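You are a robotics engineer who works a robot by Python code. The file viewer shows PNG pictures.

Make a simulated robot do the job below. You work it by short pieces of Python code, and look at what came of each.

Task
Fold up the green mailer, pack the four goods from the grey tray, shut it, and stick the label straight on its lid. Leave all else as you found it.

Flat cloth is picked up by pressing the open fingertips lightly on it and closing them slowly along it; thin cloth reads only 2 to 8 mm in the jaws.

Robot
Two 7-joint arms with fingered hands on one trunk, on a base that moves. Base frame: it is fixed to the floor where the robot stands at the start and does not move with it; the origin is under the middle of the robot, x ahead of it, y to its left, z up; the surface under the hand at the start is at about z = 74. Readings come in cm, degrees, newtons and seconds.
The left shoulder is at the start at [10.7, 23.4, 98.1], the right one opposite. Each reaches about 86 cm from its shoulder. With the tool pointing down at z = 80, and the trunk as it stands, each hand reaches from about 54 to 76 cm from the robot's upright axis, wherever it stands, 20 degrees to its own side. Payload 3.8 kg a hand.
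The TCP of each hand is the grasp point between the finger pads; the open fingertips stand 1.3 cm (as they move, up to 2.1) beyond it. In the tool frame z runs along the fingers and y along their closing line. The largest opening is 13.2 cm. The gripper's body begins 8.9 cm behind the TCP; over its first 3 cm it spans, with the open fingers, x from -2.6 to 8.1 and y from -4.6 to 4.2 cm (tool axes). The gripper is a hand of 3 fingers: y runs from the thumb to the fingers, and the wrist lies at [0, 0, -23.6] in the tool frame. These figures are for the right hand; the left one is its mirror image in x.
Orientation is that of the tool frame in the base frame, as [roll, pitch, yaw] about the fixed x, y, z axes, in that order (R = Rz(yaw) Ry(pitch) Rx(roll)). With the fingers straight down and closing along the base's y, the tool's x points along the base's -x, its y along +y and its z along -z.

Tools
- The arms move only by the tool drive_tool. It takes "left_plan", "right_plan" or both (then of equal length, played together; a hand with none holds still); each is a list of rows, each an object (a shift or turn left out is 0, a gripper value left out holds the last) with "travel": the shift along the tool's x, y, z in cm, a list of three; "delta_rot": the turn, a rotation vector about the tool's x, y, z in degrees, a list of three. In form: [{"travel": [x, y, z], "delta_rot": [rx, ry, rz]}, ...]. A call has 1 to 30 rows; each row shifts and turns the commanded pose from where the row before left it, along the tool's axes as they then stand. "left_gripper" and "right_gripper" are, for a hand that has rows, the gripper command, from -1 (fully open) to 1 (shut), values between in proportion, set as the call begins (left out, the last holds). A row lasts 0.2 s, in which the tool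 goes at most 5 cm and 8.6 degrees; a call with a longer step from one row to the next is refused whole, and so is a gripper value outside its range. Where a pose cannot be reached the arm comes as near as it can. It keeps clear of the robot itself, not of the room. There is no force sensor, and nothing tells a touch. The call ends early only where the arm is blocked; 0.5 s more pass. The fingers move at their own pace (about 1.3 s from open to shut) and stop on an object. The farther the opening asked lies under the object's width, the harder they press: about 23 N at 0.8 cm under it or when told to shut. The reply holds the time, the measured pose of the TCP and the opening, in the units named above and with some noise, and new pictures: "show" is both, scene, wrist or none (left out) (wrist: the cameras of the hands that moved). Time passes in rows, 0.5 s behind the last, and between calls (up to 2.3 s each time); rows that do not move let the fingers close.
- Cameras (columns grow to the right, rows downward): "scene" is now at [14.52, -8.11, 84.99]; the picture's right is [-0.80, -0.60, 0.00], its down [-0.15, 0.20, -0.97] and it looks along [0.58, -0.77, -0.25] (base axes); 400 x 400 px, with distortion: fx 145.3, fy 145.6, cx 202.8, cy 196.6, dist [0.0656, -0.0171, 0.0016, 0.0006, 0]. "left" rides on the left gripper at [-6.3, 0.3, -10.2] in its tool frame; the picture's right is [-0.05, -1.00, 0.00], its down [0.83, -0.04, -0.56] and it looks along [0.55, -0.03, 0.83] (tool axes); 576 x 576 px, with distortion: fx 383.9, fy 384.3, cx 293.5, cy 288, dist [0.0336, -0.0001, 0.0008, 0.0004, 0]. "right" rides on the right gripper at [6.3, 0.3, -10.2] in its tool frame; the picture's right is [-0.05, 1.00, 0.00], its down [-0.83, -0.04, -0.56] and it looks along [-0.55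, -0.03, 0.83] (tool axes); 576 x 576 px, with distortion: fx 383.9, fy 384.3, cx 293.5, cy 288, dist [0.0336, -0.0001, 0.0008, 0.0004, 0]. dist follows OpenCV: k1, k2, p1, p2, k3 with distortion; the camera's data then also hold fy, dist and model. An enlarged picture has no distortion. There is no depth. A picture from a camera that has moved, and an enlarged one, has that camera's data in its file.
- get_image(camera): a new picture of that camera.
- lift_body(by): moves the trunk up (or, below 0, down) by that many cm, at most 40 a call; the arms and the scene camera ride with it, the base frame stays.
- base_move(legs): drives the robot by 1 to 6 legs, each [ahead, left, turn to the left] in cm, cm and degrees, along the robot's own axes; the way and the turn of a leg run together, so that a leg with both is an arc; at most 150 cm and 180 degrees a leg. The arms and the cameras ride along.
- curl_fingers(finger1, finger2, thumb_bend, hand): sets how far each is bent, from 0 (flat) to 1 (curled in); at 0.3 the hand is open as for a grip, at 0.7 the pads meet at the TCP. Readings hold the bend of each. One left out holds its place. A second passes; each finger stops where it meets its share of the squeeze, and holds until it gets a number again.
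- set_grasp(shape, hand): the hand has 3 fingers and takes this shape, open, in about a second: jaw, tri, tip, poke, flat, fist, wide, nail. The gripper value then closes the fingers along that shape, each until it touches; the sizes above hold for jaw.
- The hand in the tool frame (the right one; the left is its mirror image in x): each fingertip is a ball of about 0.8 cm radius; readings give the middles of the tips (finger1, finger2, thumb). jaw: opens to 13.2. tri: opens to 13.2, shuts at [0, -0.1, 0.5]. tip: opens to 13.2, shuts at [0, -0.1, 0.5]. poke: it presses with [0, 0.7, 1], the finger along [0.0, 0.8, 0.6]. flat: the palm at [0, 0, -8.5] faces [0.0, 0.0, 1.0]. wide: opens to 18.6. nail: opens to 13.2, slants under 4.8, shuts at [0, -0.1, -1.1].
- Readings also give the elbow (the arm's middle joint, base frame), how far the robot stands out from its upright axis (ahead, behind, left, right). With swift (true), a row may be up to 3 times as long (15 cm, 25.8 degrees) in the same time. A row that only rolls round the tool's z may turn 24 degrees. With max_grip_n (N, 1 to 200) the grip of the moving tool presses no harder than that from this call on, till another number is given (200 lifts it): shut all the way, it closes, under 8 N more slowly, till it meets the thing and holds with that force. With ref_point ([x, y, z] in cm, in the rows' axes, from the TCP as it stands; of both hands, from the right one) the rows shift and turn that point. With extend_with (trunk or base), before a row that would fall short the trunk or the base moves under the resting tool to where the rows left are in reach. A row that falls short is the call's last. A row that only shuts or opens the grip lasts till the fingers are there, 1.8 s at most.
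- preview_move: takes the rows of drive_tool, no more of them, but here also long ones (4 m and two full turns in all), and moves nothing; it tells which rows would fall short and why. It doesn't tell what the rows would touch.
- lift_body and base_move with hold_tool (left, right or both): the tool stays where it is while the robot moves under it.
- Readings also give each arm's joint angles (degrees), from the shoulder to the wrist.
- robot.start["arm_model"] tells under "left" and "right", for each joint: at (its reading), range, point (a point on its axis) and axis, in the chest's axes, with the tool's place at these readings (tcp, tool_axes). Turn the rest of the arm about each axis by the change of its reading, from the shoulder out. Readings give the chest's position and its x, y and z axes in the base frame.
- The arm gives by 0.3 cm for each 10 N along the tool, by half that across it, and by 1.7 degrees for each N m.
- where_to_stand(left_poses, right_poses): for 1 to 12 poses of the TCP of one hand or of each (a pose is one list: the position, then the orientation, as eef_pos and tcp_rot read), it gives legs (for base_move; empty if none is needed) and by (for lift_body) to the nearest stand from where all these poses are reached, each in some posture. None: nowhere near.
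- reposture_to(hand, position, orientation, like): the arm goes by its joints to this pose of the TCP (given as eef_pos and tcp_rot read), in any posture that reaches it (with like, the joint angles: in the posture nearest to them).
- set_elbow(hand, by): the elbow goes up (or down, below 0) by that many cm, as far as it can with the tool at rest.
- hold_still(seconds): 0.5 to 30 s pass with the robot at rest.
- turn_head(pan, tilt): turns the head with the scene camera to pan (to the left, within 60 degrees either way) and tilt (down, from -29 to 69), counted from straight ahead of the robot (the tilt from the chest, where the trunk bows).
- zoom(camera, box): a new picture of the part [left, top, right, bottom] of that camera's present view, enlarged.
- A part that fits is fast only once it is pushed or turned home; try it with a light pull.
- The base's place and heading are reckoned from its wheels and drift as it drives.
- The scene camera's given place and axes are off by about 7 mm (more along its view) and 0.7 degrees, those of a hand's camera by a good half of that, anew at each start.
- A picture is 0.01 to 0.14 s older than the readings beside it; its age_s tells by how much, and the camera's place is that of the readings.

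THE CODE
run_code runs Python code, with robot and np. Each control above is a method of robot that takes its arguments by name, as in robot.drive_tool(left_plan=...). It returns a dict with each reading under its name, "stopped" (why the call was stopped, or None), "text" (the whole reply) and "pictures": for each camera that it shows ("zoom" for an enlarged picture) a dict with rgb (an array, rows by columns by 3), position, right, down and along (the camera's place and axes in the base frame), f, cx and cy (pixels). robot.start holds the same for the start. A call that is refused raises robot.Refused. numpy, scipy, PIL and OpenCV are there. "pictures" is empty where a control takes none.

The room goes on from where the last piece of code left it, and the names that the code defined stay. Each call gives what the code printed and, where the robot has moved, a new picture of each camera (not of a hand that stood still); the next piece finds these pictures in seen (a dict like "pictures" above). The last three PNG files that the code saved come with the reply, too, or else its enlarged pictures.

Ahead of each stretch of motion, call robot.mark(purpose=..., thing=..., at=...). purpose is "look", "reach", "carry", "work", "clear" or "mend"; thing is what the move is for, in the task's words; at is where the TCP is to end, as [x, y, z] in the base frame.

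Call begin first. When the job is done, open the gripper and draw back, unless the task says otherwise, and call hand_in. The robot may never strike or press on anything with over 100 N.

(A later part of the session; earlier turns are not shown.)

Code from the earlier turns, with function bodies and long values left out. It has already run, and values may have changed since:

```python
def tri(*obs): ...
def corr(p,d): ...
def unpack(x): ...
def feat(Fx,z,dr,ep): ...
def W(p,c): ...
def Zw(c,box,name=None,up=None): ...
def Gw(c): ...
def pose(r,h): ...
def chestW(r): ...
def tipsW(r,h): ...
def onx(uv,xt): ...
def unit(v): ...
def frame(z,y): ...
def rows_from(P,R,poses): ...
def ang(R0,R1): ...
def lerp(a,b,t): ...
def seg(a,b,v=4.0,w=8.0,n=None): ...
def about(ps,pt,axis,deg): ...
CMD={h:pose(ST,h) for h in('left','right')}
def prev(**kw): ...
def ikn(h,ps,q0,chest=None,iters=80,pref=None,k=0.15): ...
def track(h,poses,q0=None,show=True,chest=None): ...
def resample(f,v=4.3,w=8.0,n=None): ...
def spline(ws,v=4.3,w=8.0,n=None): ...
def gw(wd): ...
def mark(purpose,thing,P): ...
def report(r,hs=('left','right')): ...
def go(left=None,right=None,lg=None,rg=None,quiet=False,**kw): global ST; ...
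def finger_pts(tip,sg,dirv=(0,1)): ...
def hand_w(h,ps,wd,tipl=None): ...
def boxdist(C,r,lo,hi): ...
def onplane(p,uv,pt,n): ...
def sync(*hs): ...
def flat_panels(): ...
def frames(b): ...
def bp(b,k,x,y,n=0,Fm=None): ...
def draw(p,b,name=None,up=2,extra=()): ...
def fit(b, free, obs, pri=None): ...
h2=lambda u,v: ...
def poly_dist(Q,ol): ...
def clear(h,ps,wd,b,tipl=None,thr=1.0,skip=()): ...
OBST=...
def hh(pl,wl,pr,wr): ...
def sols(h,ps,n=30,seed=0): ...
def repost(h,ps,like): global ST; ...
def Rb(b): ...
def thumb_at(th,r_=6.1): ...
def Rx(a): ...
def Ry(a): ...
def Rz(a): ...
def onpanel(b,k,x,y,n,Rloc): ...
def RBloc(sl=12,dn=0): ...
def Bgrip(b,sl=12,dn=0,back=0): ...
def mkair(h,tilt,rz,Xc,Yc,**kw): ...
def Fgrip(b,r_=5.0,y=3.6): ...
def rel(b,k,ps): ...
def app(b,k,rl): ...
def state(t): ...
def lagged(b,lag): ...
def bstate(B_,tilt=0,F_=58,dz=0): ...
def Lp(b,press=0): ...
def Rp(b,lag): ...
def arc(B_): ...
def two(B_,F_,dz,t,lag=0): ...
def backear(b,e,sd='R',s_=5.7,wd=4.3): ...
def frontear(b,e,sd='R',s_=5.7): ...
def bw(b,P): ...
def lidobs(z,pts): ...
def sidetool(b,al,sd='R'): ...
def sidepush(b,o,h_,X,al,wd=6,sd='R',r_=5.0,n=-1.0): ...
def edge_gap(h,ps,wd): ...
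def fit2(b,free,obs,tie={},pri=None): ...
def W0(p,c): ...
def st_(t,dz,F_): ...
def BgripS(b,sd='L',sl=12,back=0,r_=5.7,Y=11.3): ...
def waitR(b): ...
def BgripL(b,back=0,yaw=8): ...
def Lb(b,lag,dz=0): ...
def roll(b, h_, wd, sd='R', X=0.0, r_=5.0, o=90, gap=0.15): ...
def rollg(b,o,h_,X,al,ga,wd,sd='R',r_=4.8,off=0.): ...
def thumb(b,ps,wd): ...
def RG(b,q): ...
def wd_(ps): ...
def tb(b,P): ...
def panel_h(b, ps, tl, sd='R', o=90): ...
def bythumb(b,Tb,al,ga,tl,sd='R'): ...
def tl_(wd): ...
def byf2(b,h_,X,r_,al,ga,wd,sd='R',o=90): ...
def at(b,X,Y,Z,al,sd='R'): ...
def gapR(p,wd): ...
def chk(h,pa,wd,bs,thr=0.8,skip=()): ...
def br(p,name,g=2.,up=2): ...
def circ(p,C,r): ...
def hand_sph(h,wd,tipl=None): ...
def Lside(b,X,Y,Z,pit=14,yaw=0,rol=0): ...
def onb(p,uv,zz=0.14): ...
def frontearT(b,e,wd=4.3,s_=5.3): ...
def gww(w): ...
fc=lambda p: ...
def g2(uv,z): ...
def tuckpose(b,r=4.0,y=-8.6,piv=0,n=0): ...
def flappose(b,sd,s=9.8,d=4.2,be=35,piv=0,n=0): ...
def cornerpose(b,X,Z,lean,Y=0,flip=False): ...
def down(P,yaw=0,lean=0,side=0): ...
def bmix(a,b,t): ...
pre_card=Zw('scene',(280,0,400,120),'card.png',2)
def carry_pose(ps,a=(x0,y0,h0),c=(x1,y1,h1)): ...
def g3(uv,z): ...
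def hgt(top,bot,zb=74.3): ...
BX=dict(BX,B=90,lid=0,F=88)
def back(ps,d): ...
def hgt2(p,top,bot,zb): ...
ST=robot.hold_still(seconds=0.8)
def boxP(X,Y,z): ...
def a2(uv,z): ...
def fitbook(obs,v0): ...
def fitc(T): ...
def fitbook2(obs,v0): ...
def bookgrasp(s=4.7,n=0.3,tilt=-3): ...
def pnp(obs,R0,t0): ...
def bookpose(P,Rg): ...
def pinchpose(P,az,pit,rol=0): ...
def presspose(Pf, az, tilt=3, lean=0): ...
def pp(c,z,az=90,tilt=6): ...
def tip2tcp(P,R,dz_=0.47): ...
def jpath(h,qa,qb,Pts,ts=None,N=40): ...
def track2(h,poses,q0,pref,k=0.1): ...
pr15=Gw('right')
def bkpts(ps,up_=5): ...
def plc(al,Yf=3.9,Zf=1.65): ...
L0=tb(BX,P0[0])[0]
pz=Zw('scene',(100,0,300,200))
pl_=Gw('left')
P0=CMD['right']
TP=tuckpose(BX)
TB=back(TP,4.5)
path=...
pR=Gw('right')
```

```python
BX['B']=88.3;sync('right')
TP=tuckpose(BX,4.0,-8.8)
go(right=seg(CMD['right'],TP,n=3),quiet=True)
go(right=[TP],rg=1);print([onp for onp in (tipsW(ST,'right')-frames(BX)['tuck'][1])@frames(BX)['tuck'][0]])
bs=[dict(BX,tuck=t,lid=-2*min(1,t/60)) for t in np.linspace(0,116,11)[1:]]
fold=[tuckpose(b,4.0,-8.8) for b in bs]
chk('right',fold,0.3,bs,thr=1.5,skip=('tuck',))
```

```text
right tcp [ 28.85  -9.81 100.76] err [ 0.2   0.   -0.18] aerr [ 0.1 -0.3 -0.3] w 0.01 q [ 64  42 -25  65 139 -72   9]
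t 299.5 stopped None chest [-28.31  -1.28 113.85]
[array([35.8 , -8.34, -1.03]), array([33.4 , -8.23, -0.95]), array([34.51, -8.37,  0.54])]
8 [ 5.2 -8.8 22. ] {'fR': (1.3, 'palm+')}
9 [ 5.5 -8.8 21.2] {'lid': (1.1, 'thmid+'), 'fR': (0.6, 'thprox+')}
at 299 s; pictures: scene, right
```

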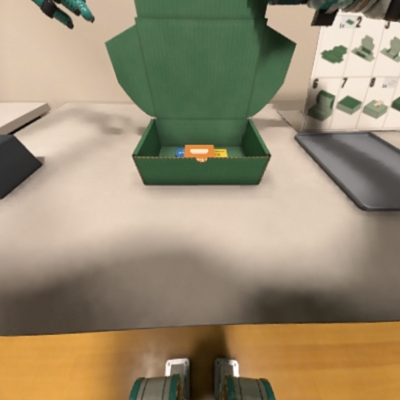

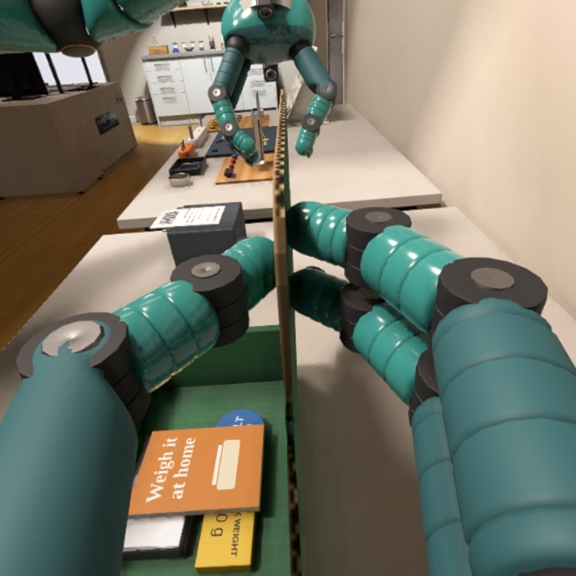

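```python
Pm=pose(ST,'right');b0=dict(BX,lid=-0.6)
relT=rel(b0,'tuck',Pm);print(relT[0])
tt=np.linspace(0,112,15)[1:]
bs=[dict(BX,tuck=t,lid=-0.6-1.5*min(1,t/60)) for t in tt]
fold=[app(b,'tuck',relT) for b in bs];fold=[(p+[0,0,-0.25*min(1,t/40)],R) for (p,R),t in zip(fold,tt)]
sync('right')
r=prev(right=fold)
if not any('short' in k for k in r):
    mark('work','tuck flap of the mailer',fold[-1][0]);go(right=fold)
    pS=Zw('scene',(100,0,300,200));draw(pS,bs[-1],'d.png');pl_=Gw('left');draw(pl_,bs[-1],'dl.png',up=1.5)
```

```text
[34.58 -8.8  -0.01]
every row is in reach
right fingertips at the last pose, as now bent (base frame): [[61.9, -59.1, 95.9], [64.2, -59.7, 96.6], [63.5, -59.6, 94.7]]
right tcp [25.32 -9.91 95.67] err [-0.14 -0.09  0.2 ] aerr [-0.  -0.1  0.2] w 0.01 q [ 53  32  -8  71 121 -79 -97]
t 302.7 stopped None chest [-28.35  -1.31 113.84]
at 303 s; pictures: scene, right, d.png, dl.png
```

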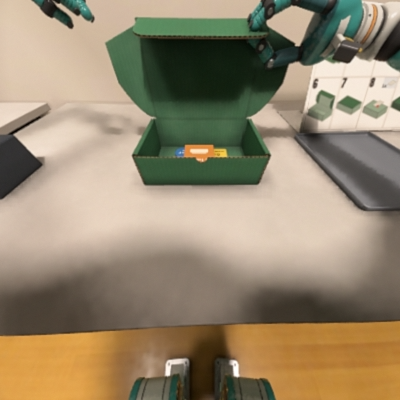

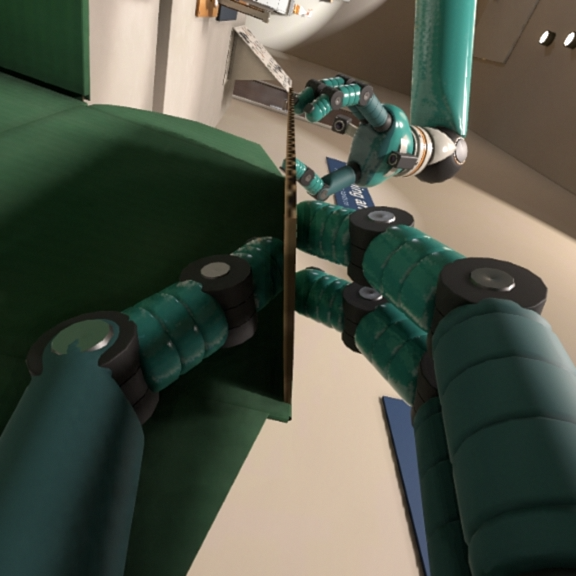

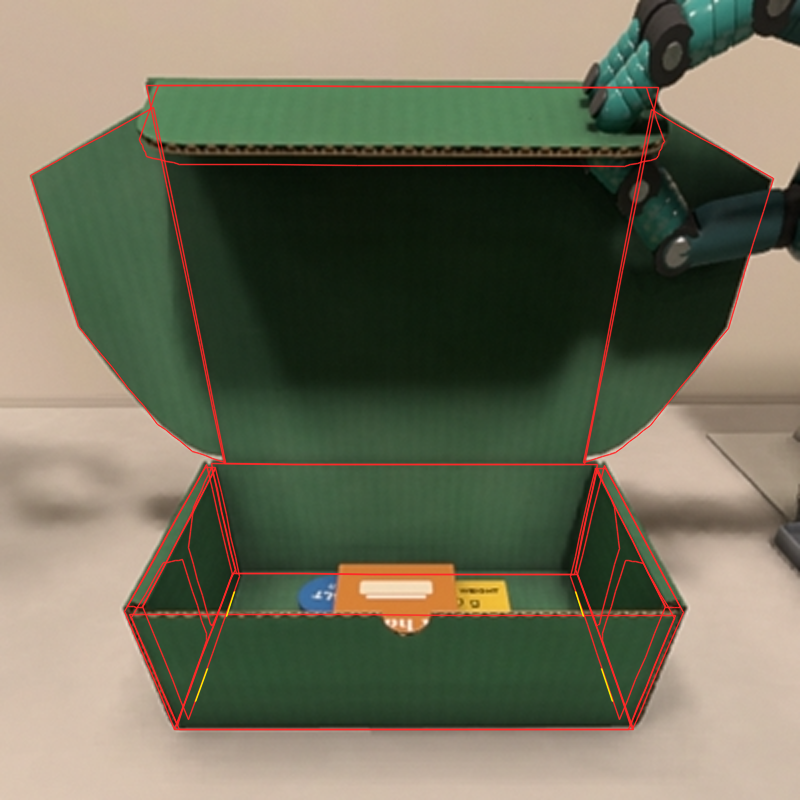

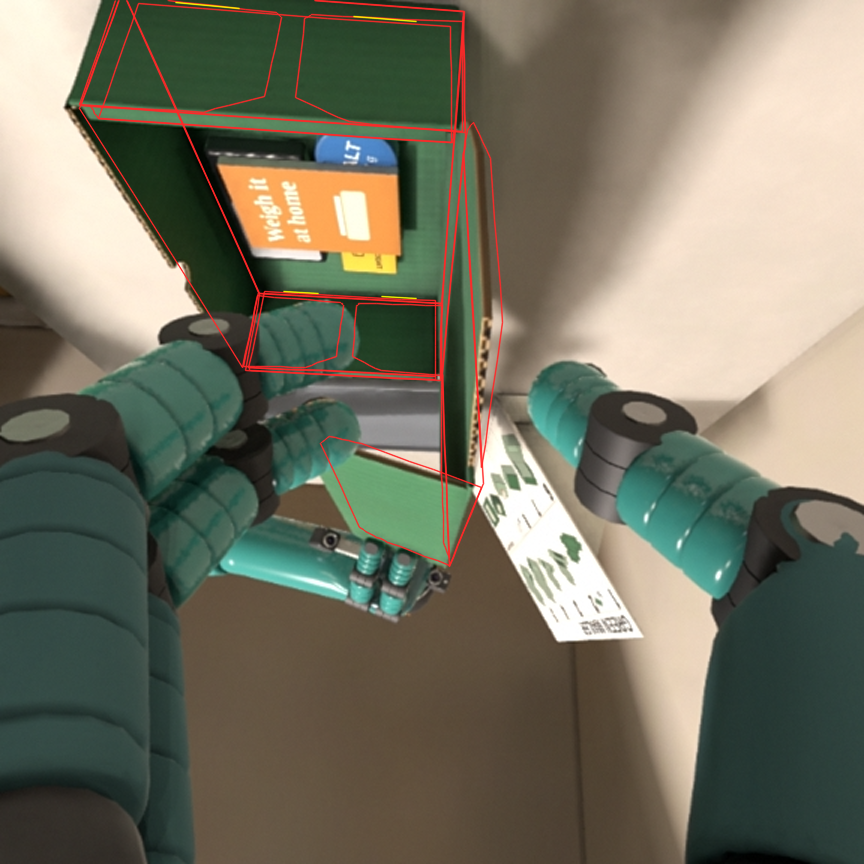

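```python
tt=np.linspace(112,70,6)[1:]
bs=[dict(BX,tuck=t,lid=-1.5) for t in tt]
unf=[app(b,'tuck',relT) for b in bs];unf=[(p+[0,0,-0.15],R) for p,R in unf]
bT=dict(BX,tuck=55,lid=-0.6);bT2=dict(BX,tuck=63,lid=-0.6)
FR=flappose(bT,'R',be=36);FB=back(FR,6.5);U=unf[-1]
path=[U,back(U,1.5)]+spline([back(U,1.5),back(U,6.0),(bp(BX,'base',5.5,-19.5,24.5),lerp(U,FR,0.35)[1]),(bp(BX,'base',7.7,-21,23.8),lerp(U,FR,0.75)[1]),FB],4.0,8)
chk('right',path,3.8,bT2,thr=1.3);print(len(path))
print(np.round(track('right',unf+path,show=False)[::3]).astype(int))
r=prev(right=unf+path)
```

```text
0 [ 5.5 -8.8 24.1] {'tuck': (1.2, 'f1dist-')}
1 [  5.5 -10.3  24.1] {'tuck': (1.2, 'f1dist-')}
6 [  5.5 -18.9  24.4] {'card': (0.4, 'wrist')}
7 [  5.5 -19.4  24.5] {'card': (-0.3, 'wrist')}
8 [  5.6 -19.8  24.5] {'card': (-0.9, 'wrist')}
9 [  5.8 -20.1  24.4] {'card': (-1.0, 'wrist')}
10 [  6.2 -20.5  24.3] {'card': (-0.4, 'wrist')}
11 [  6.7 -20.7  24.2] {'card': (0.6, 'wrist')}
12 [  7.2 -20.9  24. ] {'card': (0.5, 'palm')}
13 [  7.6 -21.   23.9] {'card': (0.2, 'palm')}
14 [  7.9 -20.9  23.6] {'card': (0.2, 'palm')}
15 [  8.2 -20.5  23.3] {'card': (0.5, 'palm')}
16 [  8.5 -19.9  22.9] {'card': (1.3, 'palm')}
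18
[[  52   29   -4   72  118  -81  -87]
 [  53   29   -2   74  116  -81  -59]
 [  53   30   -1   73  117  -83  -51]
 [  59   40   -6   60  124  -95  -69]
 [  69   46  -20   51  127 -102  -94]
 [  79   51  -34   47  126 -104 -117]
 [  84   54  -43   51  122 -100 -137]
 [  84   57  -46   64  114  -90 -149]]
every row is in reach
right fingertips at the last pose, as now bent (base frame): [[62.5, -71.2, 95.5], [63.3, -69.4, 96.9], [64.2, -70.7, 96.3]]
at 303 s; pictures: scene
```

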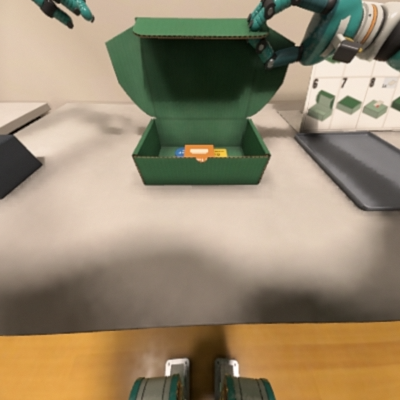

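```python
pS=Gw('scene');print(tri((pre_card,h2(136,77)),(pre_card,h2(136,77)),(pr15,(535,14))))
print(tri((pre_card,h2(40,762)),(pr15,(357,14))))
def yawed(R,d): return Rz(d)@R
path=[U,back(U,1.5)]+spline([back(U,1.5),back(U,6.0),(bp(BX,'base',5.0,-19.5,24.5),yawed(lerp(U,FR,0.35)[1],-18)),(bp(BX,'base',7.3,-21,23.8),yawed(lerp(U,FR,0.75)[1],-12)),FB],4.0,8)
chk('right',path,3.8,bT2,thr=1.3);print(len(path))
print(np.round(track('right',unf+path,show=False)[::3]).astype(int))
print(np.round([p[0]-23.6*p[1][:,2] for p in path[::2]],1))
```

```text
(array([ 53.64, -33.14, 100.96]), array([0.31, 0.31, 0.63]))
(array([ 34.92, -31.89,  75.02]), array([0.21, 0.21]))
0 [ 5.5 -8.8 24.1] {'tuck': (1.2, 'f1dist-')}
1 [  5.5 -10.3  24.1] {'tuck': (1.2, 'f1dist-')}
19
[[  52   29   -4   72  118  -81  -87]
 [  53   29   -2   74  116  -81  -59]
 [  53   30   -1   73  117  -83  -51]
 [  53   40   -2   70  121  -88  -64]
 [  53   48   -5   77  118  -84  -80]
 [  63   55  -19   70  120  -88 -102]
 [  74   59  -35   68  119  -88 -121]
 [  81   59  -42   67  115  -88 -141]]
[[ 25.5 -33.4  98.2]
 [ 25.5 -38.8  98.1]
 [ 25.2 -41.9 101.1]
 [ 24.1 -43.  104.1]
 [ 24.6 -43.1 106.7]
 [ 26.6 -42.5 109.4]
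 [ 28.1 -41.1 111.9]
 [ 28.8 -39.2 113.8]
 [ 29.5 -36.9 114.9]
 [ 29.5 -34.1 115.6]]
at 303 s; pictures: none, as the robot has not moved
```

```python
OBST[:]=[o for o in OBST if o[0]!='card']+[('card',[35,-80,74],[55,-31,84]),('card2',[40,-80,84],[55,-31,106])]
r=prev(right=unf+path)
if not any('short' in k for k in r):
    mark('clear','tuck flap of the mailer',back(U,6)[0]);go(right=unf,quiet=True)
    mark('reach','right side flap of the lid',FR[0]);go(right=path,rg=gw(3.8))
    pR=Gw('right');draw(pR,bT,'dr.png',up=1.5);pl_=Gw('left');draw(pl_,bT,'dl.png',up=1.5)
    pS=Zw('scene',(100,0,300,200));draw(pS,bT,'d.png')
```

```text
every row is in reach
right fingertips at the last pose, as now bent (base frame): [[62.5, -71.2, 95.5], [63.3, -69.4, 96.9], [64.2, -70.7, 96.3]]
right tcp [ 28.76 -20.32  96.62] err [ 0.07 -0.13  0.08] aerr [-0.1  0.  -0.1] w 3.81 q [  76   48  -23   68   93  -99 -149]
t 309.6 stopped None chest [-28.37  -1.25 113.8 ]
at 310 s; pictures: scene, right, dr.png, dl.png, d.png
```

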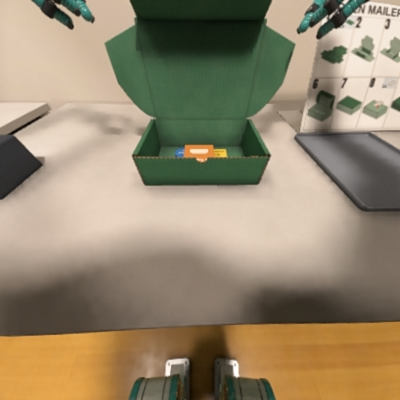

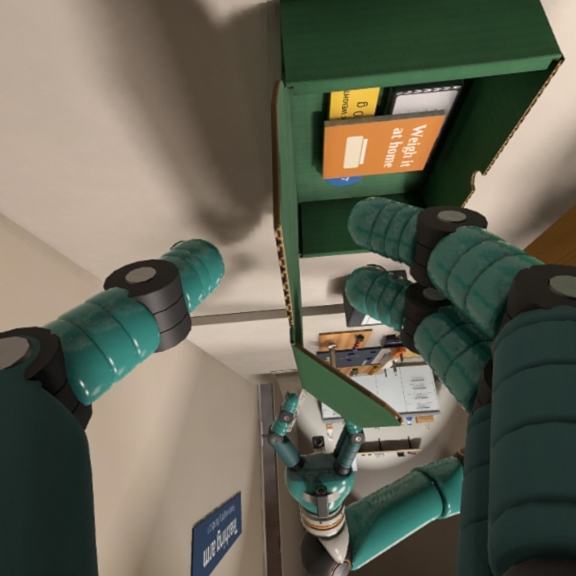

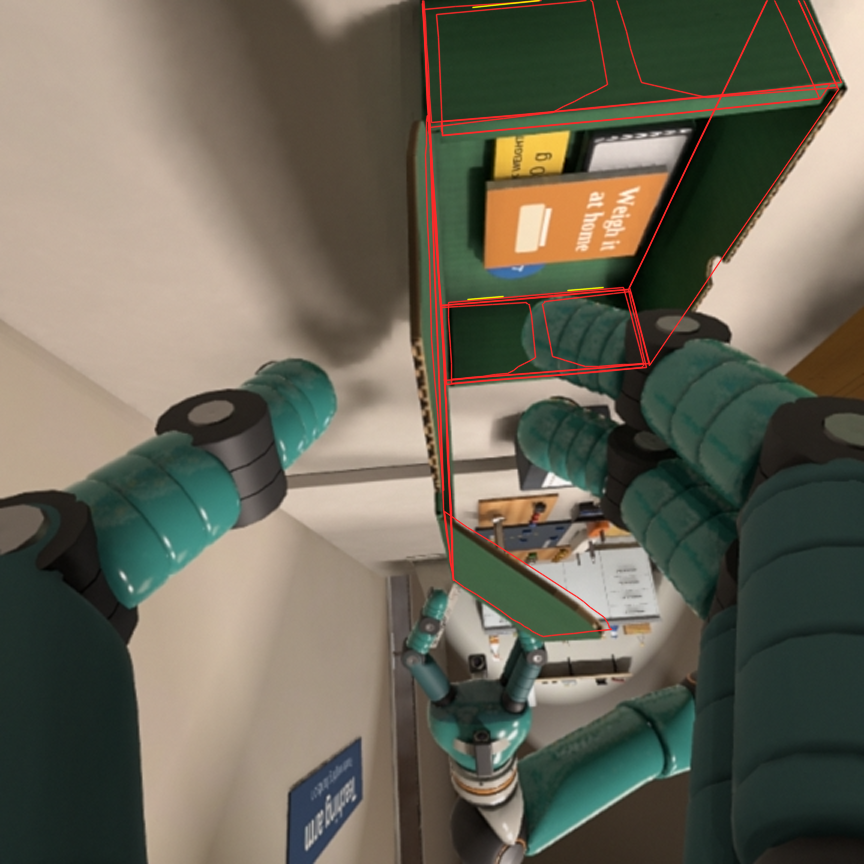

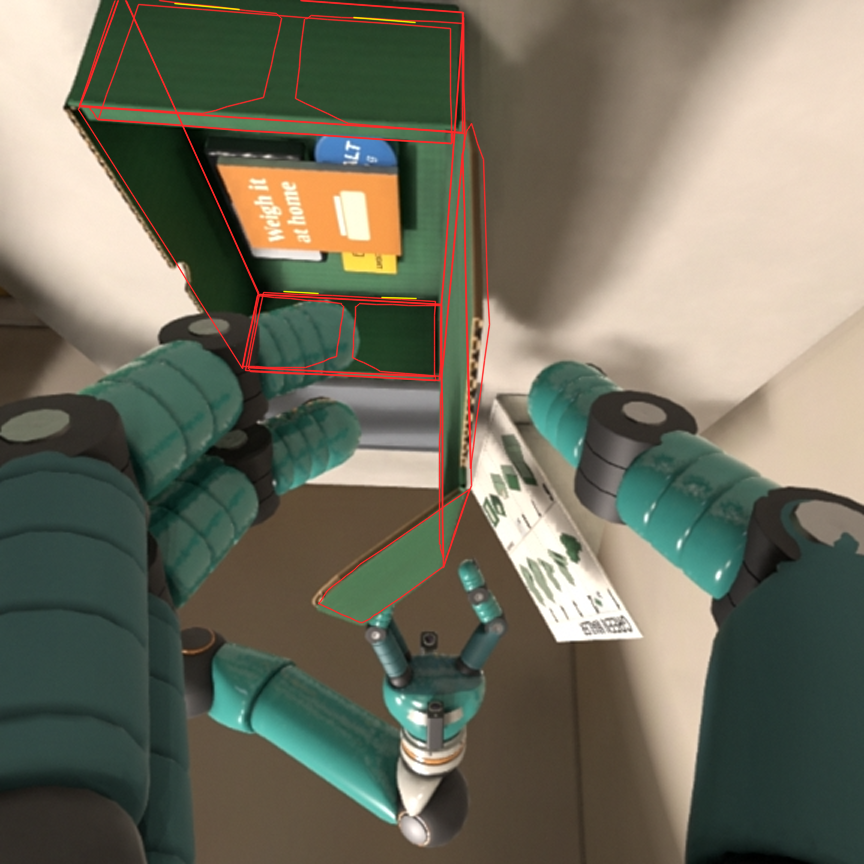

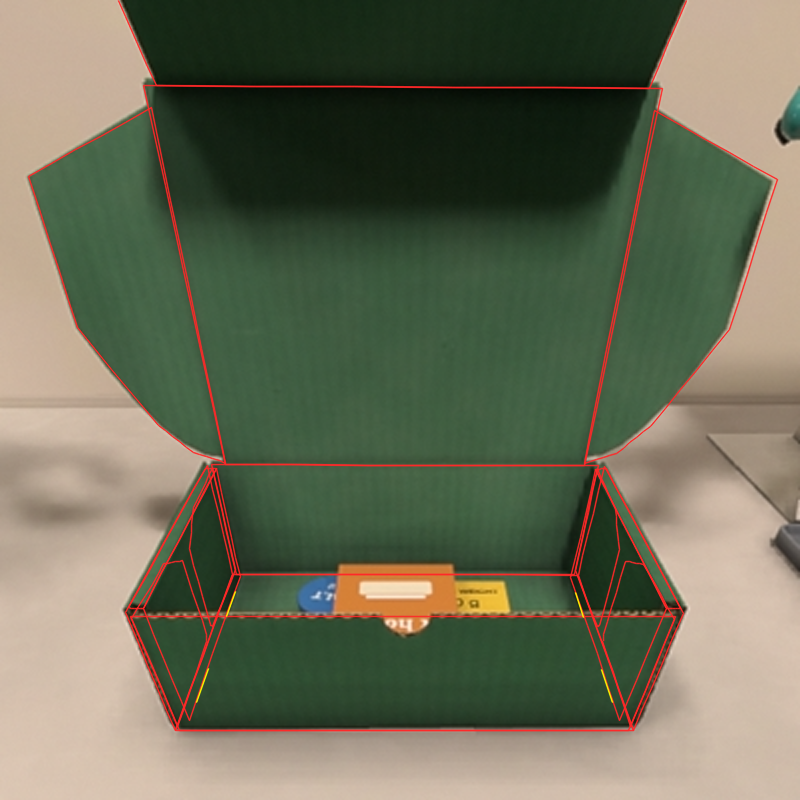

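```python
BX=dict(BX,tuck=55,lid=-0.6)
bR=dict(BX,x=BX['x']+0.25);bL=dict(BX,x=BX['x']-0.12)
sync()
FR=flappose(bR,'R',s=10.0,d=4.3,be=36);FL=flappose(bL,'L',s=10.0,d=4.3,be=36)
lP=spline([CMD['left'],back(FL,3.5),FL],n=5);rP=spline([CMD['right'],back(FR,3.0),FR],n=5)
chk('left',lP,3.6,bL,thr=1.0);chk('right',rP,3.8,bR,thr=1.0)
mark('reach','side flaps of the lid',FR[0]);go(left=lP,right=rP)
for h,k,b in(('left','fL',bL),('right','fR',bR)): print((tipsW(ST,h)-frames(b)[k][1])@frames(b)[k][0])
```

```text
left tcp [28.42 14.29 91.62] err [ 0.1  -0.15  0.13] aerr [-0.  -0.1  0.2] w 3.58 q [  77   54  -43   72  104  -82 -149]
right tcp [ 28.34 -16.33  91.54] err [-0.4   0.13  0.05] aerr [-0.1 -0.   0.1] w 3.81 q [  72   44  -25   71   89  -93 -148]
t 311.1 stopped None chest [-28.38  -1.25 113.8 ]
[[24.29 16.03  2.43]
 [25.67 14.02  2.45]
 [25.08 15.09 -2.72]]
[[ 24.15 -16.     3.17]
 [ 25.58 -14.09   3.06]
 [ 24.97 -15.15  -2.39]]
at 311 s; pictures: scene, right, left
```

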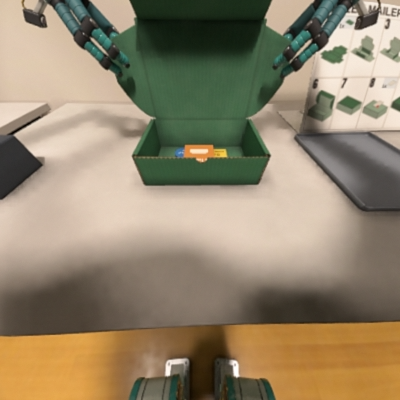

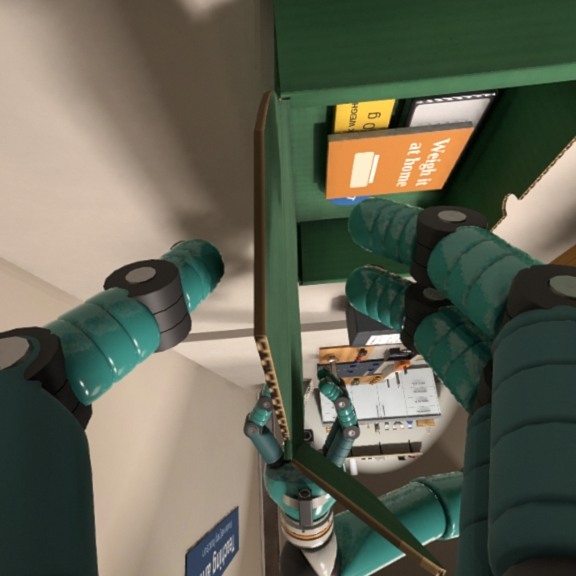

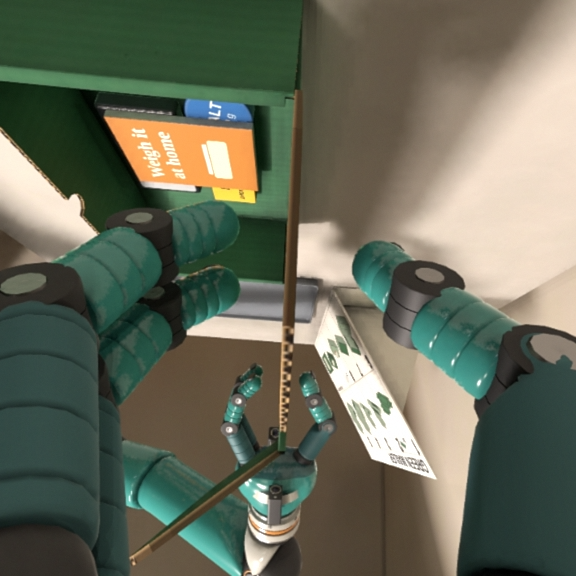

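```python
go(left=[CMD['left']],right=[CMD['right']],lg=1,rg=1)
for h,k,b in(('left','fL',bL),('right','fR',bR)): print((tipsW(ST,h)-frames(b)[k][1])@frames(b)[k][0])
def flapstate(th,l,pv):
    return [flappose(dict(b,fL=th,fR=th,lid=l),sd,s=10.0,d=4.3,be=36,piv=pv) for b,sd in((bL,'L'),(bR,'R'))]
S=[(t,-0.6,-15*max(0,(t-45)/56)) for t in np.linspace(0,101,15)[1:]]
S2=[(101,l,-15-6*min(1,l/20)) for l in np.linspace(-0.6,42,8)[1:]]
PP=[flapstate(*s) for s in S+S2];bs=[dict(BX,fL=s[0],fR=s[0],lid=s[1]) for s in S+S2]
chk('left',[p[0] for p in PP],0.2,bs,thr=1.3,skip=('fL',));chk('right',[p[1] for p in PP],0.2,bs,thr=1.3,skip=('fR',))
r=prev(left=[p[0] for p in PP],right=[p[1] for p in PP])
print([round(ang(PP[i][1][1],PP[i+1][1][1]),1) for i in range(len(PP)-1)])
```

```text
left tcp [28.42 14.32 91.64] err [ 0.11 -0.11  0.15] aerr [-0.1 -0.1  0.3] w 0.0 q [  77   54  -43   72  104  -82 -149]
right tcp [ 28.42 -16.27  91.42] err [-0.31  0.2  -0.07] aerr [0. 0. 0.] w 0.0 q [  72   44  -25   71   89  -93 -148]
t 313.0 stopped None chest [-28.38  -1.25 113.79]
[[24.31 16.03  0.85]
 [25.76 13.97  0.84]
 [25.17 15.17 -0.88]]
[[ 24.11 -15.97   0.95]
 [ 25.51 -13.95   0.9 ]
 [ 24.9  -14.99  -0.77]]
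every row is in reach
left fingertips at the last pose, as now bent (base frame): [[60.9, -41.0, 85.5], [61.6, -40.8, 87.8], [61.8, -39.5, 86.3]]
right fingertips at the last pose, as now bent (base frame): [[56.3, -58.7, 85.3], [56.8, -59.2, 87.6], [56.5, -60.4, 86.2]]
[np.float64(7.2), np.float64(7.2), np.float64(7.2), np.float64(7.2), np.float64(7.2), np.float64(6.5), np.float64(6.3), np.float64(6.3), np.float64(6.3), np.float64(6.3), np.float64(6.3), np.float64(6.3), np.float64(6.3), np.float64(6.5), np.float64(6.6), np.float64(6.6), np.float64(6.2), np.float64(6.1), np.float64(6.1), np.float64(6.1)]
at 313 s; pictures: scene, right, left
```

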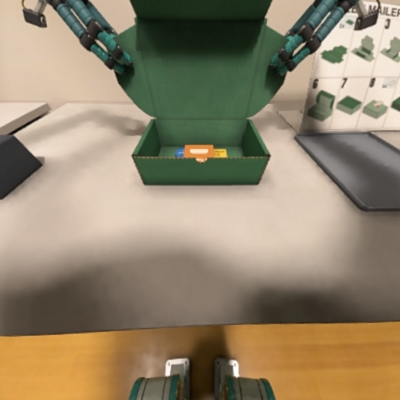

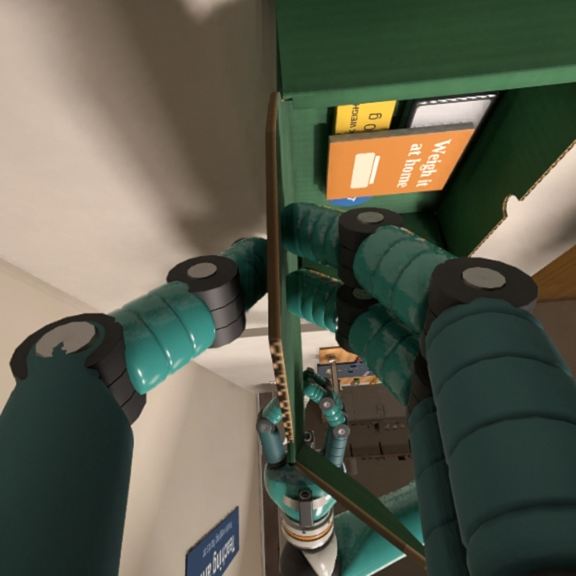

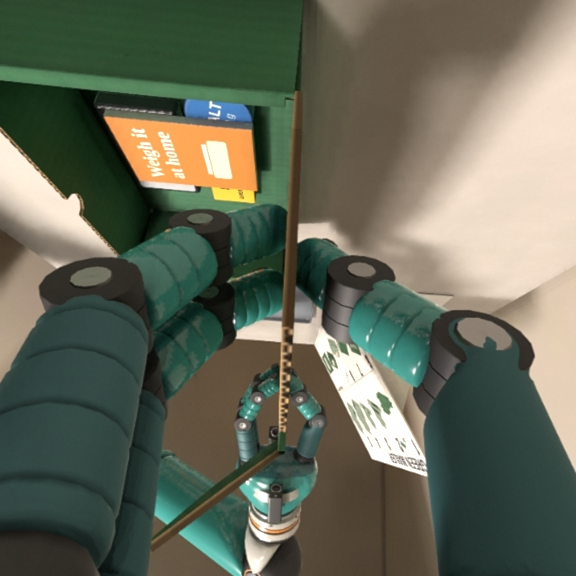

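```python
n=len(S)
mark('work','side flaps of the lid',PP[n-1][1][0])
go(left=[p[0] for p in PP[:n]],right=[p[1] for p in PP[:n]])
b_=dict(BX,fL=101,fR=101)
pS=Zw('scene',(100,0,300,200));draw(pS,b_,'d.png')
pR=Gw('right');draw(pR,dict(b_,x=bR['x']),'dr.png',up=1.5);pl_=Gw('left');draw(pl_,dict(b_,x=bL['x']),'dl.png',up=1.5)
```

```text
left tcp [24.2   9.23 91.79] err [ 0.1  -0.08  0.13] aerr [0.1 0.1 0.5] w 0.0 q [ 74  53 -49 120  46 -86  -8]
right tcp [ 24.42 -11.27  91.71] err [-0.09  0.09  0.05] aerr [-0.  -0.3 -0.5] w 0.0 q [ 61  36 -30 118  34 -99 -25]
t 316.5 stopped None chest [-28.34  -1.36 113.78]
at 317 s; pictures: scene, right, left, d.png, dr.png, dl.png
```

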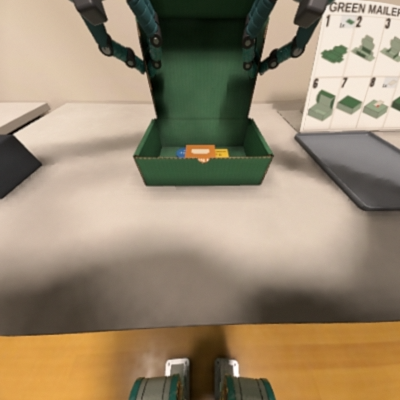

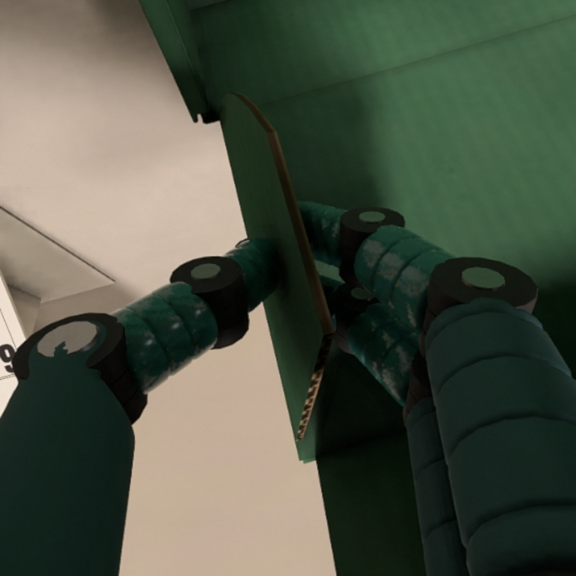

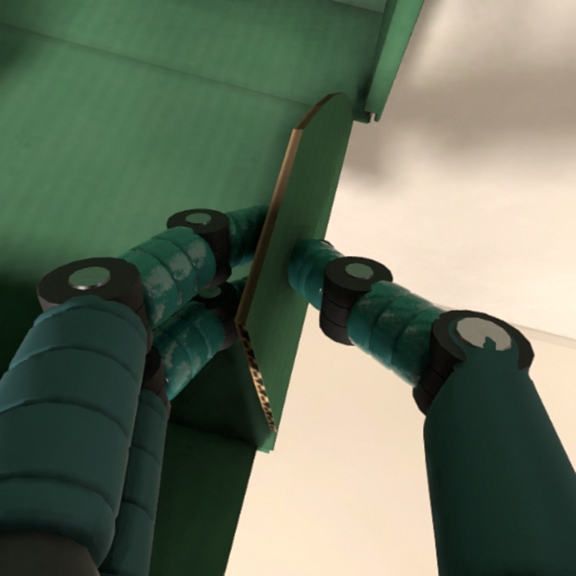

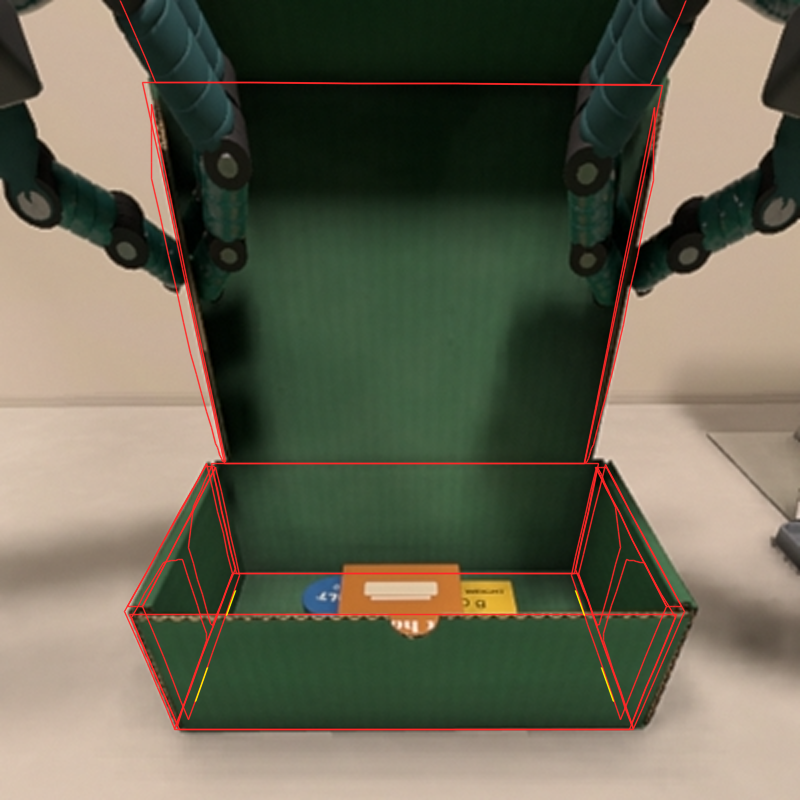

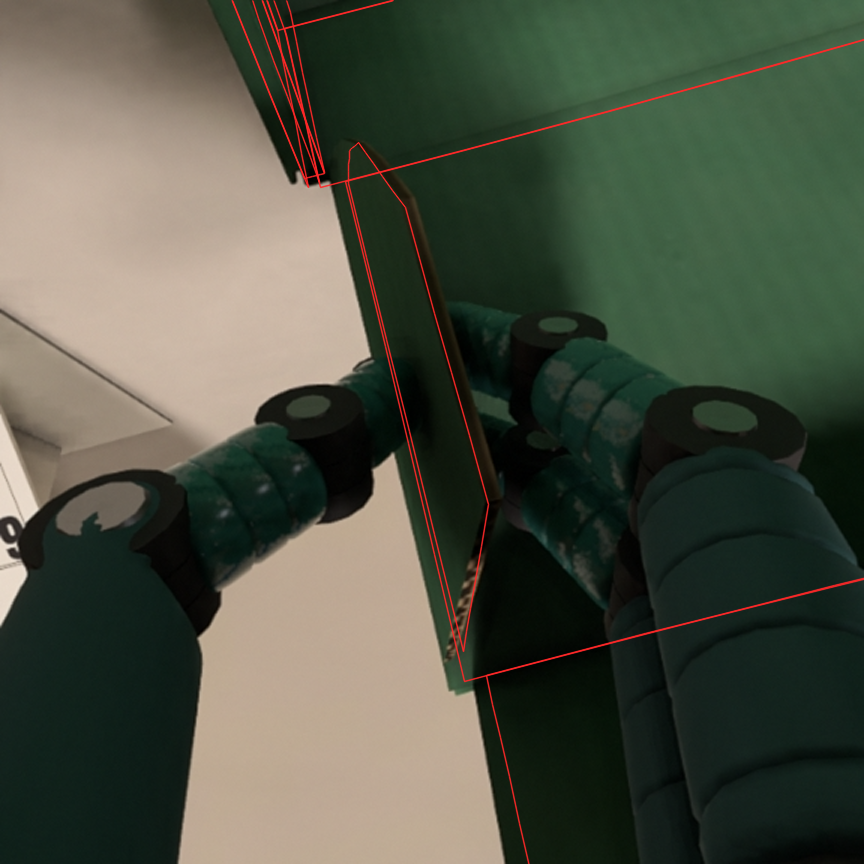

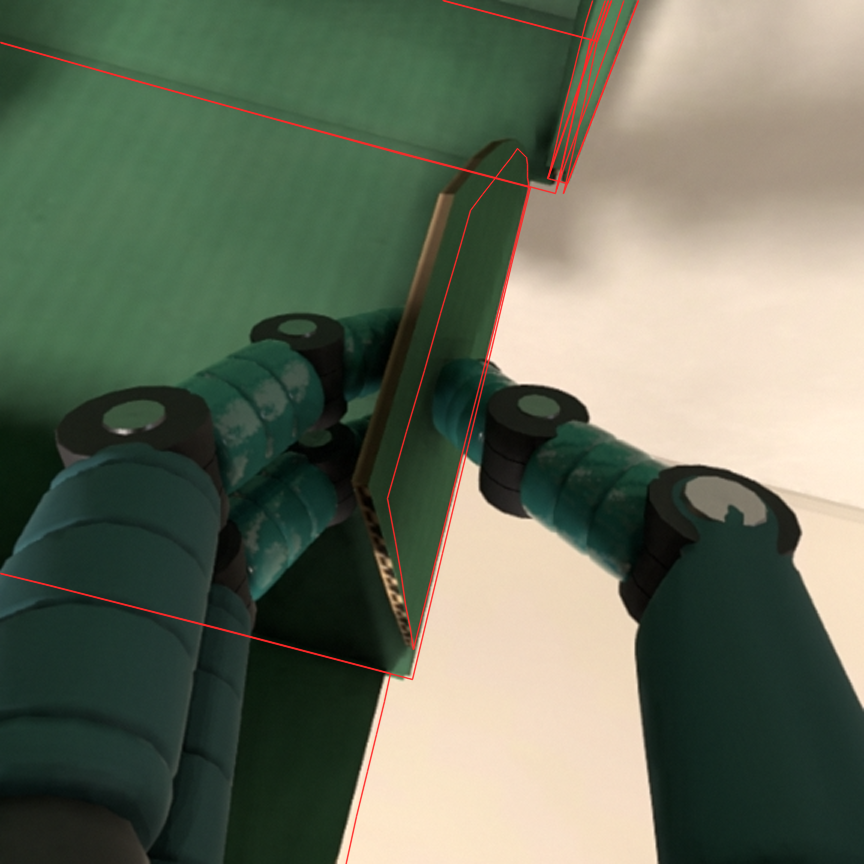

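```python
lP=[p[0] for p in PP[n:]];rP=[p[1] for p in PP[n:]]
r=prev(left=lP,right=rP)
if not any('short' in k for k in r):
    mark('work','lid of the mailer',rP[-1][0]);go(left=lP,right=rP)
    b_=dict(BX,fL=104,fR=104,lid=42)
    pS=Zw('scene',(100,20,300,220));draw(pS,b_,'d.png')
```

```text
every row is in reach
left fingertips at the last pose, as now bent (base frame): [[60.9, -41.0, 85.5], [61.6, -40.7, 87.7], [61.7, -39.6, 86.4]]
right fingertips at the last pose, as now bent (base frame): [[56.4, -58.7, 85.3], [56.8, -59.3, 87.6], [56.4, -60.3, 86.2]]
left tcp [18.12  9.23 86.79] err [-0.11 -0.06  0.4 ] aerr [-0.2 -0.1  0.2] w 0.0 q [ 41  51 -63 131 -38 -67   7]
right tcp [ 18.35 -11.29  86.58] err [-0.29  0.07  0.19] aerr [ 0.  -0.2 -0.2] w 0.0 q [ 25  38 -44 129 -35 -54 -13]
t 318.4 stopped None chest [-28.39  -1.37 113.8 ]
at 318 s; pictures: scene, right, left, d.png
```

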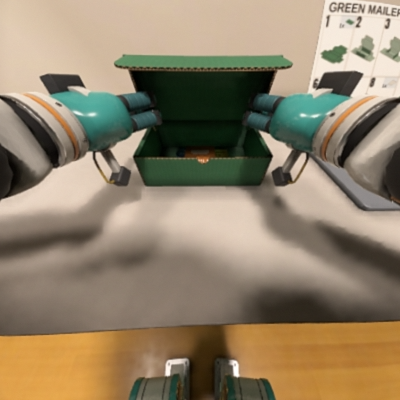

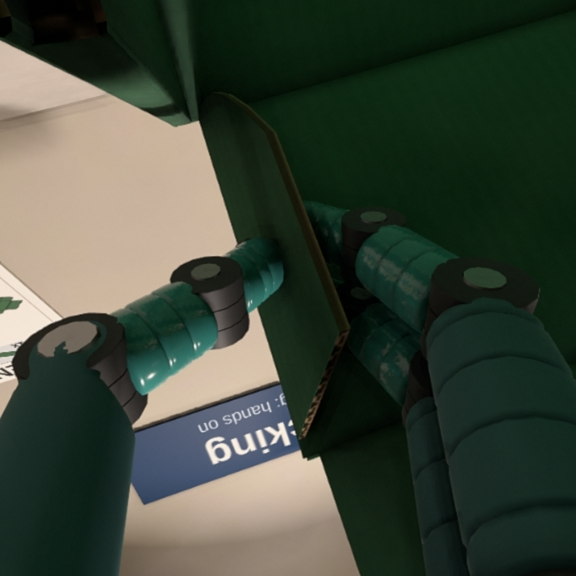

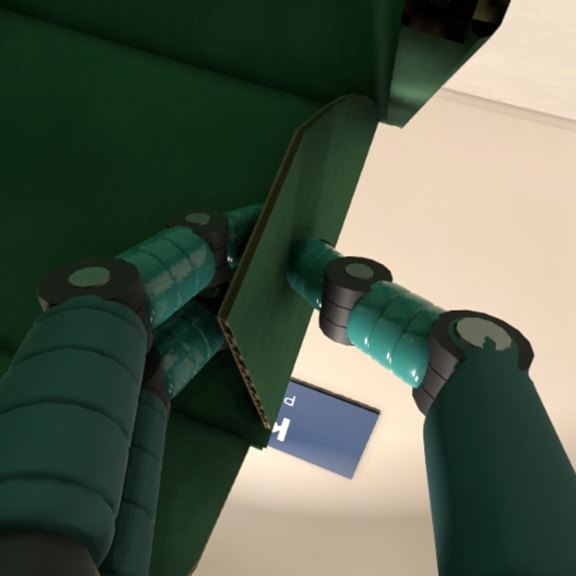

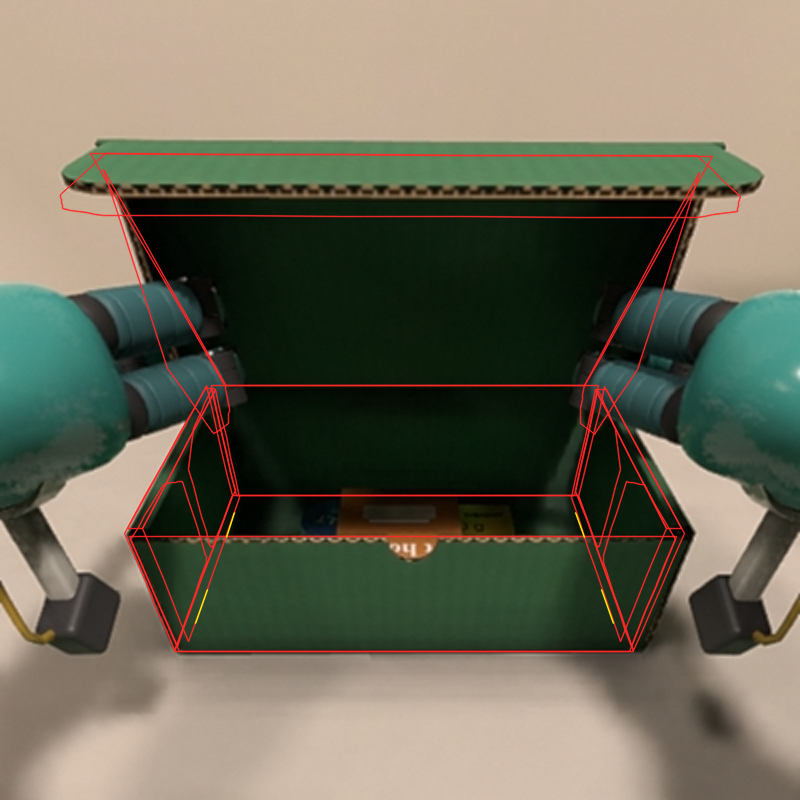

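```python
S3=[(100,l,-22) for l in (45.5,49,52)]
P3=[flapstate(*s) for s in S3];bs=[dict(BX,fL=s[0],fR=s[0],lid=s[1],y=BX['y']-0.3) for s in S3]
chk('left',[p[0] for p in P3],0.2,bs,thr=2.5,skip=('fL',));chk('right',[p[1] for p in P3],0.2,bs,thr=2.5,skip=('fR',))
b_=dict(bs[-1],fL=89,fR=89)
outL=[back(P3[-1][0],d) for d in(0,0,1.5,3.5,6)];outR=[back(P3[-1][1],d) for d in(0,0,1.5,3.5,6)]
print('out');chk('left',outL,3.2,b_,thr=1.5);chk('right',outR,3.2,b_,thr=1.5)
r=prev(left=[p[0] for p in P3]+outL,right=[p[1] for p in P3]+outR)
_=track('right',[P3[-1][1],outR[-1]]);_=track('left',[P3[-1][0],outL[-1]])
```

```text
0 [-1.9 10.4 11.6] {'lid': (2.2, 'f1dist+'), 'tuck': (2.1, 'f1prox+')}
1 [-2.2 10.4 11. ] {'F': (2.5, 'f2prox+'), 'lid': (2.2, 'f1dist+'), 'tuck': (2.1, 'f1prox+'), 'sL': (2.5, 'thdist-'), 'iL': (2.5, 'f2dist-'), 'table': (2.2, 'cam')}
2 [-2.4 10.4 10.5] {'F': (1.6, 'f2prox-'), 'lid': (2.2, 'f1dist+'), 'tuck': (2.1, 'f1prox+'), 'eFL': (2.5, 'thdist-'), 'oL': (2.0, 'thdist-'), 'sL': (1.9, 'thdist-'), 'iL': (2.1, 'f2dist-'), 'table': (1.0, 'cam')}
0 [ -1.6 -10.4  11.6] {'lid': (1.9, 'f2dist+'), 'tuck': (2.0, 'f2prox+')}
1 [ -1.8 -10.4  11. ] {'F': (2.5, 'f1prox+'), 'lid': (1.9, 'f2dist+'), 'tuck': (2.0, 'f2prox+'), 'oR': (2.5, 'thmid-'), 'sR': (2.4, 'thmid-'), 'table': (2.2, 'cam')}
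2 [ -2.  -10.4  10.5] {'F': (1.6, 'f1prox+'), 'lid': (1.9, 'f2dist+'), 'tuck': (2.1, 'f2prox+'), 'eFR': (2.4, 'thmid-'), 'oR': (1.9, 'thmid-'), 'sR': (1.8, 'thmid-'), 'iR': (2.0, 'thdist+'), 'table': (1.0, 'cam')}
out
0 [-2.4 10.4 10.5] {'fL': (0.8, 'thdist-'), 'table': (1.0, 'cam')}
1 [-2.4 10.4 10.5] {'fL': (0.8, 'thdist-'), 'table': (1.0, 'cam')}
2 [-3.8 10.8 10.5] {'fL': (1.2, 'thdist-'), 'table': (1.0, 'cam')}
3 [-5.7 11.4 10.5] {'fL': (1.0, 'f1dist+'), 'table': (1.0, 'cam')}
4 [-8.1 12.  10.6] {'table': (1.1, 'cam')}
0 [ -2.  -10.4  10.5] {'fR': (0.2, 'thdist-'), 'table': (1.0, 'cam')}
1 [ -2.  -10.4  10.5] {'fR': (0.2, 'thdist-'), 'table': (1.0, 'cam')}
2 [ -3.4 -10.8  10.5] {'fR': (0.6, 'thdist-'), 'table': (1.0, 'cam')}
3 [ -5.3 -11.4  10.5] {'fR': (1.1, 'thdist-'), 'table': (1.0, 'cam')}
4 [ -7.8 -12.   10.6] {'table': (1.1, 'cam')}
every row is in reach
left fingertips at the last pose, as now bent (base frame): [[55.2, -37.8, 83.8], [55.5, -37.4, 86.2], [55.9, -36.3, 84.8]]
right fingertips at the last pose, as now bent (base frame): [[49.9, -58.7, 83.7], [49.9, -59.2, 86.0], [49.7, -60.4, 84.6]]
[ 17.9 -11.4  84.6] [ 18  34 -42 120 -59 -39  -1] e0.0 elb [-23. -42.  85.] wr [ -5. -18.  85.]
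[ 12.2 -13.1  84.7] [  8  37 -42 128 -66 -39   2] e0.0 elb [-29. -43.  86.] wr [-11. -20.  85.]
[17.5  9.4 84.6] [ 36  50 -65 122 -59 -61  17] e0.0 elb [-14.  44.  91.] wr [-5. 16. 85.]
[11.7 11.  84.7] [ 28  53 -68 129 -66 -64  17] e0.0 elb [-17.  46.  92.] wr [-11.  17.  85.]
at 318 s; pictures: scene
```

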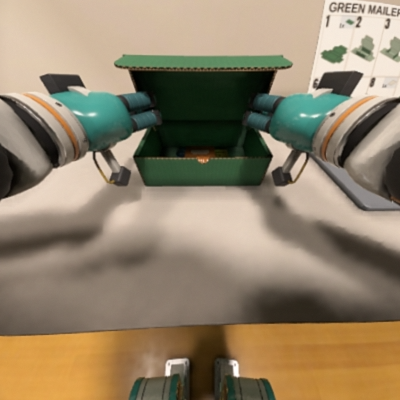

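```python
P3=[flapstate(99,l,-21.5) for l in (45,48)]
go(left=[p[0] for p in P3],right=[p[1] for p in P3],quiet=True)
outL=[back(P3[-1][0],d) for d in(0,0,1.0,3.2,6)];outR=[back(P3[-1][1],d) for d in(0,0,1.0,3.2,6)]
mark('clear','side flaps of the lid',outR[-1][0]);go(left=outL,right=outR,lg=gww(4.2),rg=gw(4.2))
b_=dict(BX,fL=89,fR=89,lid=46,y=BX['y']-0.3)
pS=Zw('scene',(100,20,300,220));draw(pS,b_,'d.png')
```

```text
left tcp [11.95 10.99 86.04] err [-0.06 -0.1   0.18] aerr [ 0.   0.1 -0.2] w 4.14 q [ 32  56 -68 135 -56 -66  12]
right tcp [ 12.18 -13.23  86.21] err [-0.24 -0.06  0.35] aerr [-0.   0.   0.2] w 4.2 q [ 11  41 -43 133 -53 -44  -7]
t 322.2 stopped None chest [-28.35  -1.34 113.76]
at 322 s; pictures: scene, right, left, d.png
```

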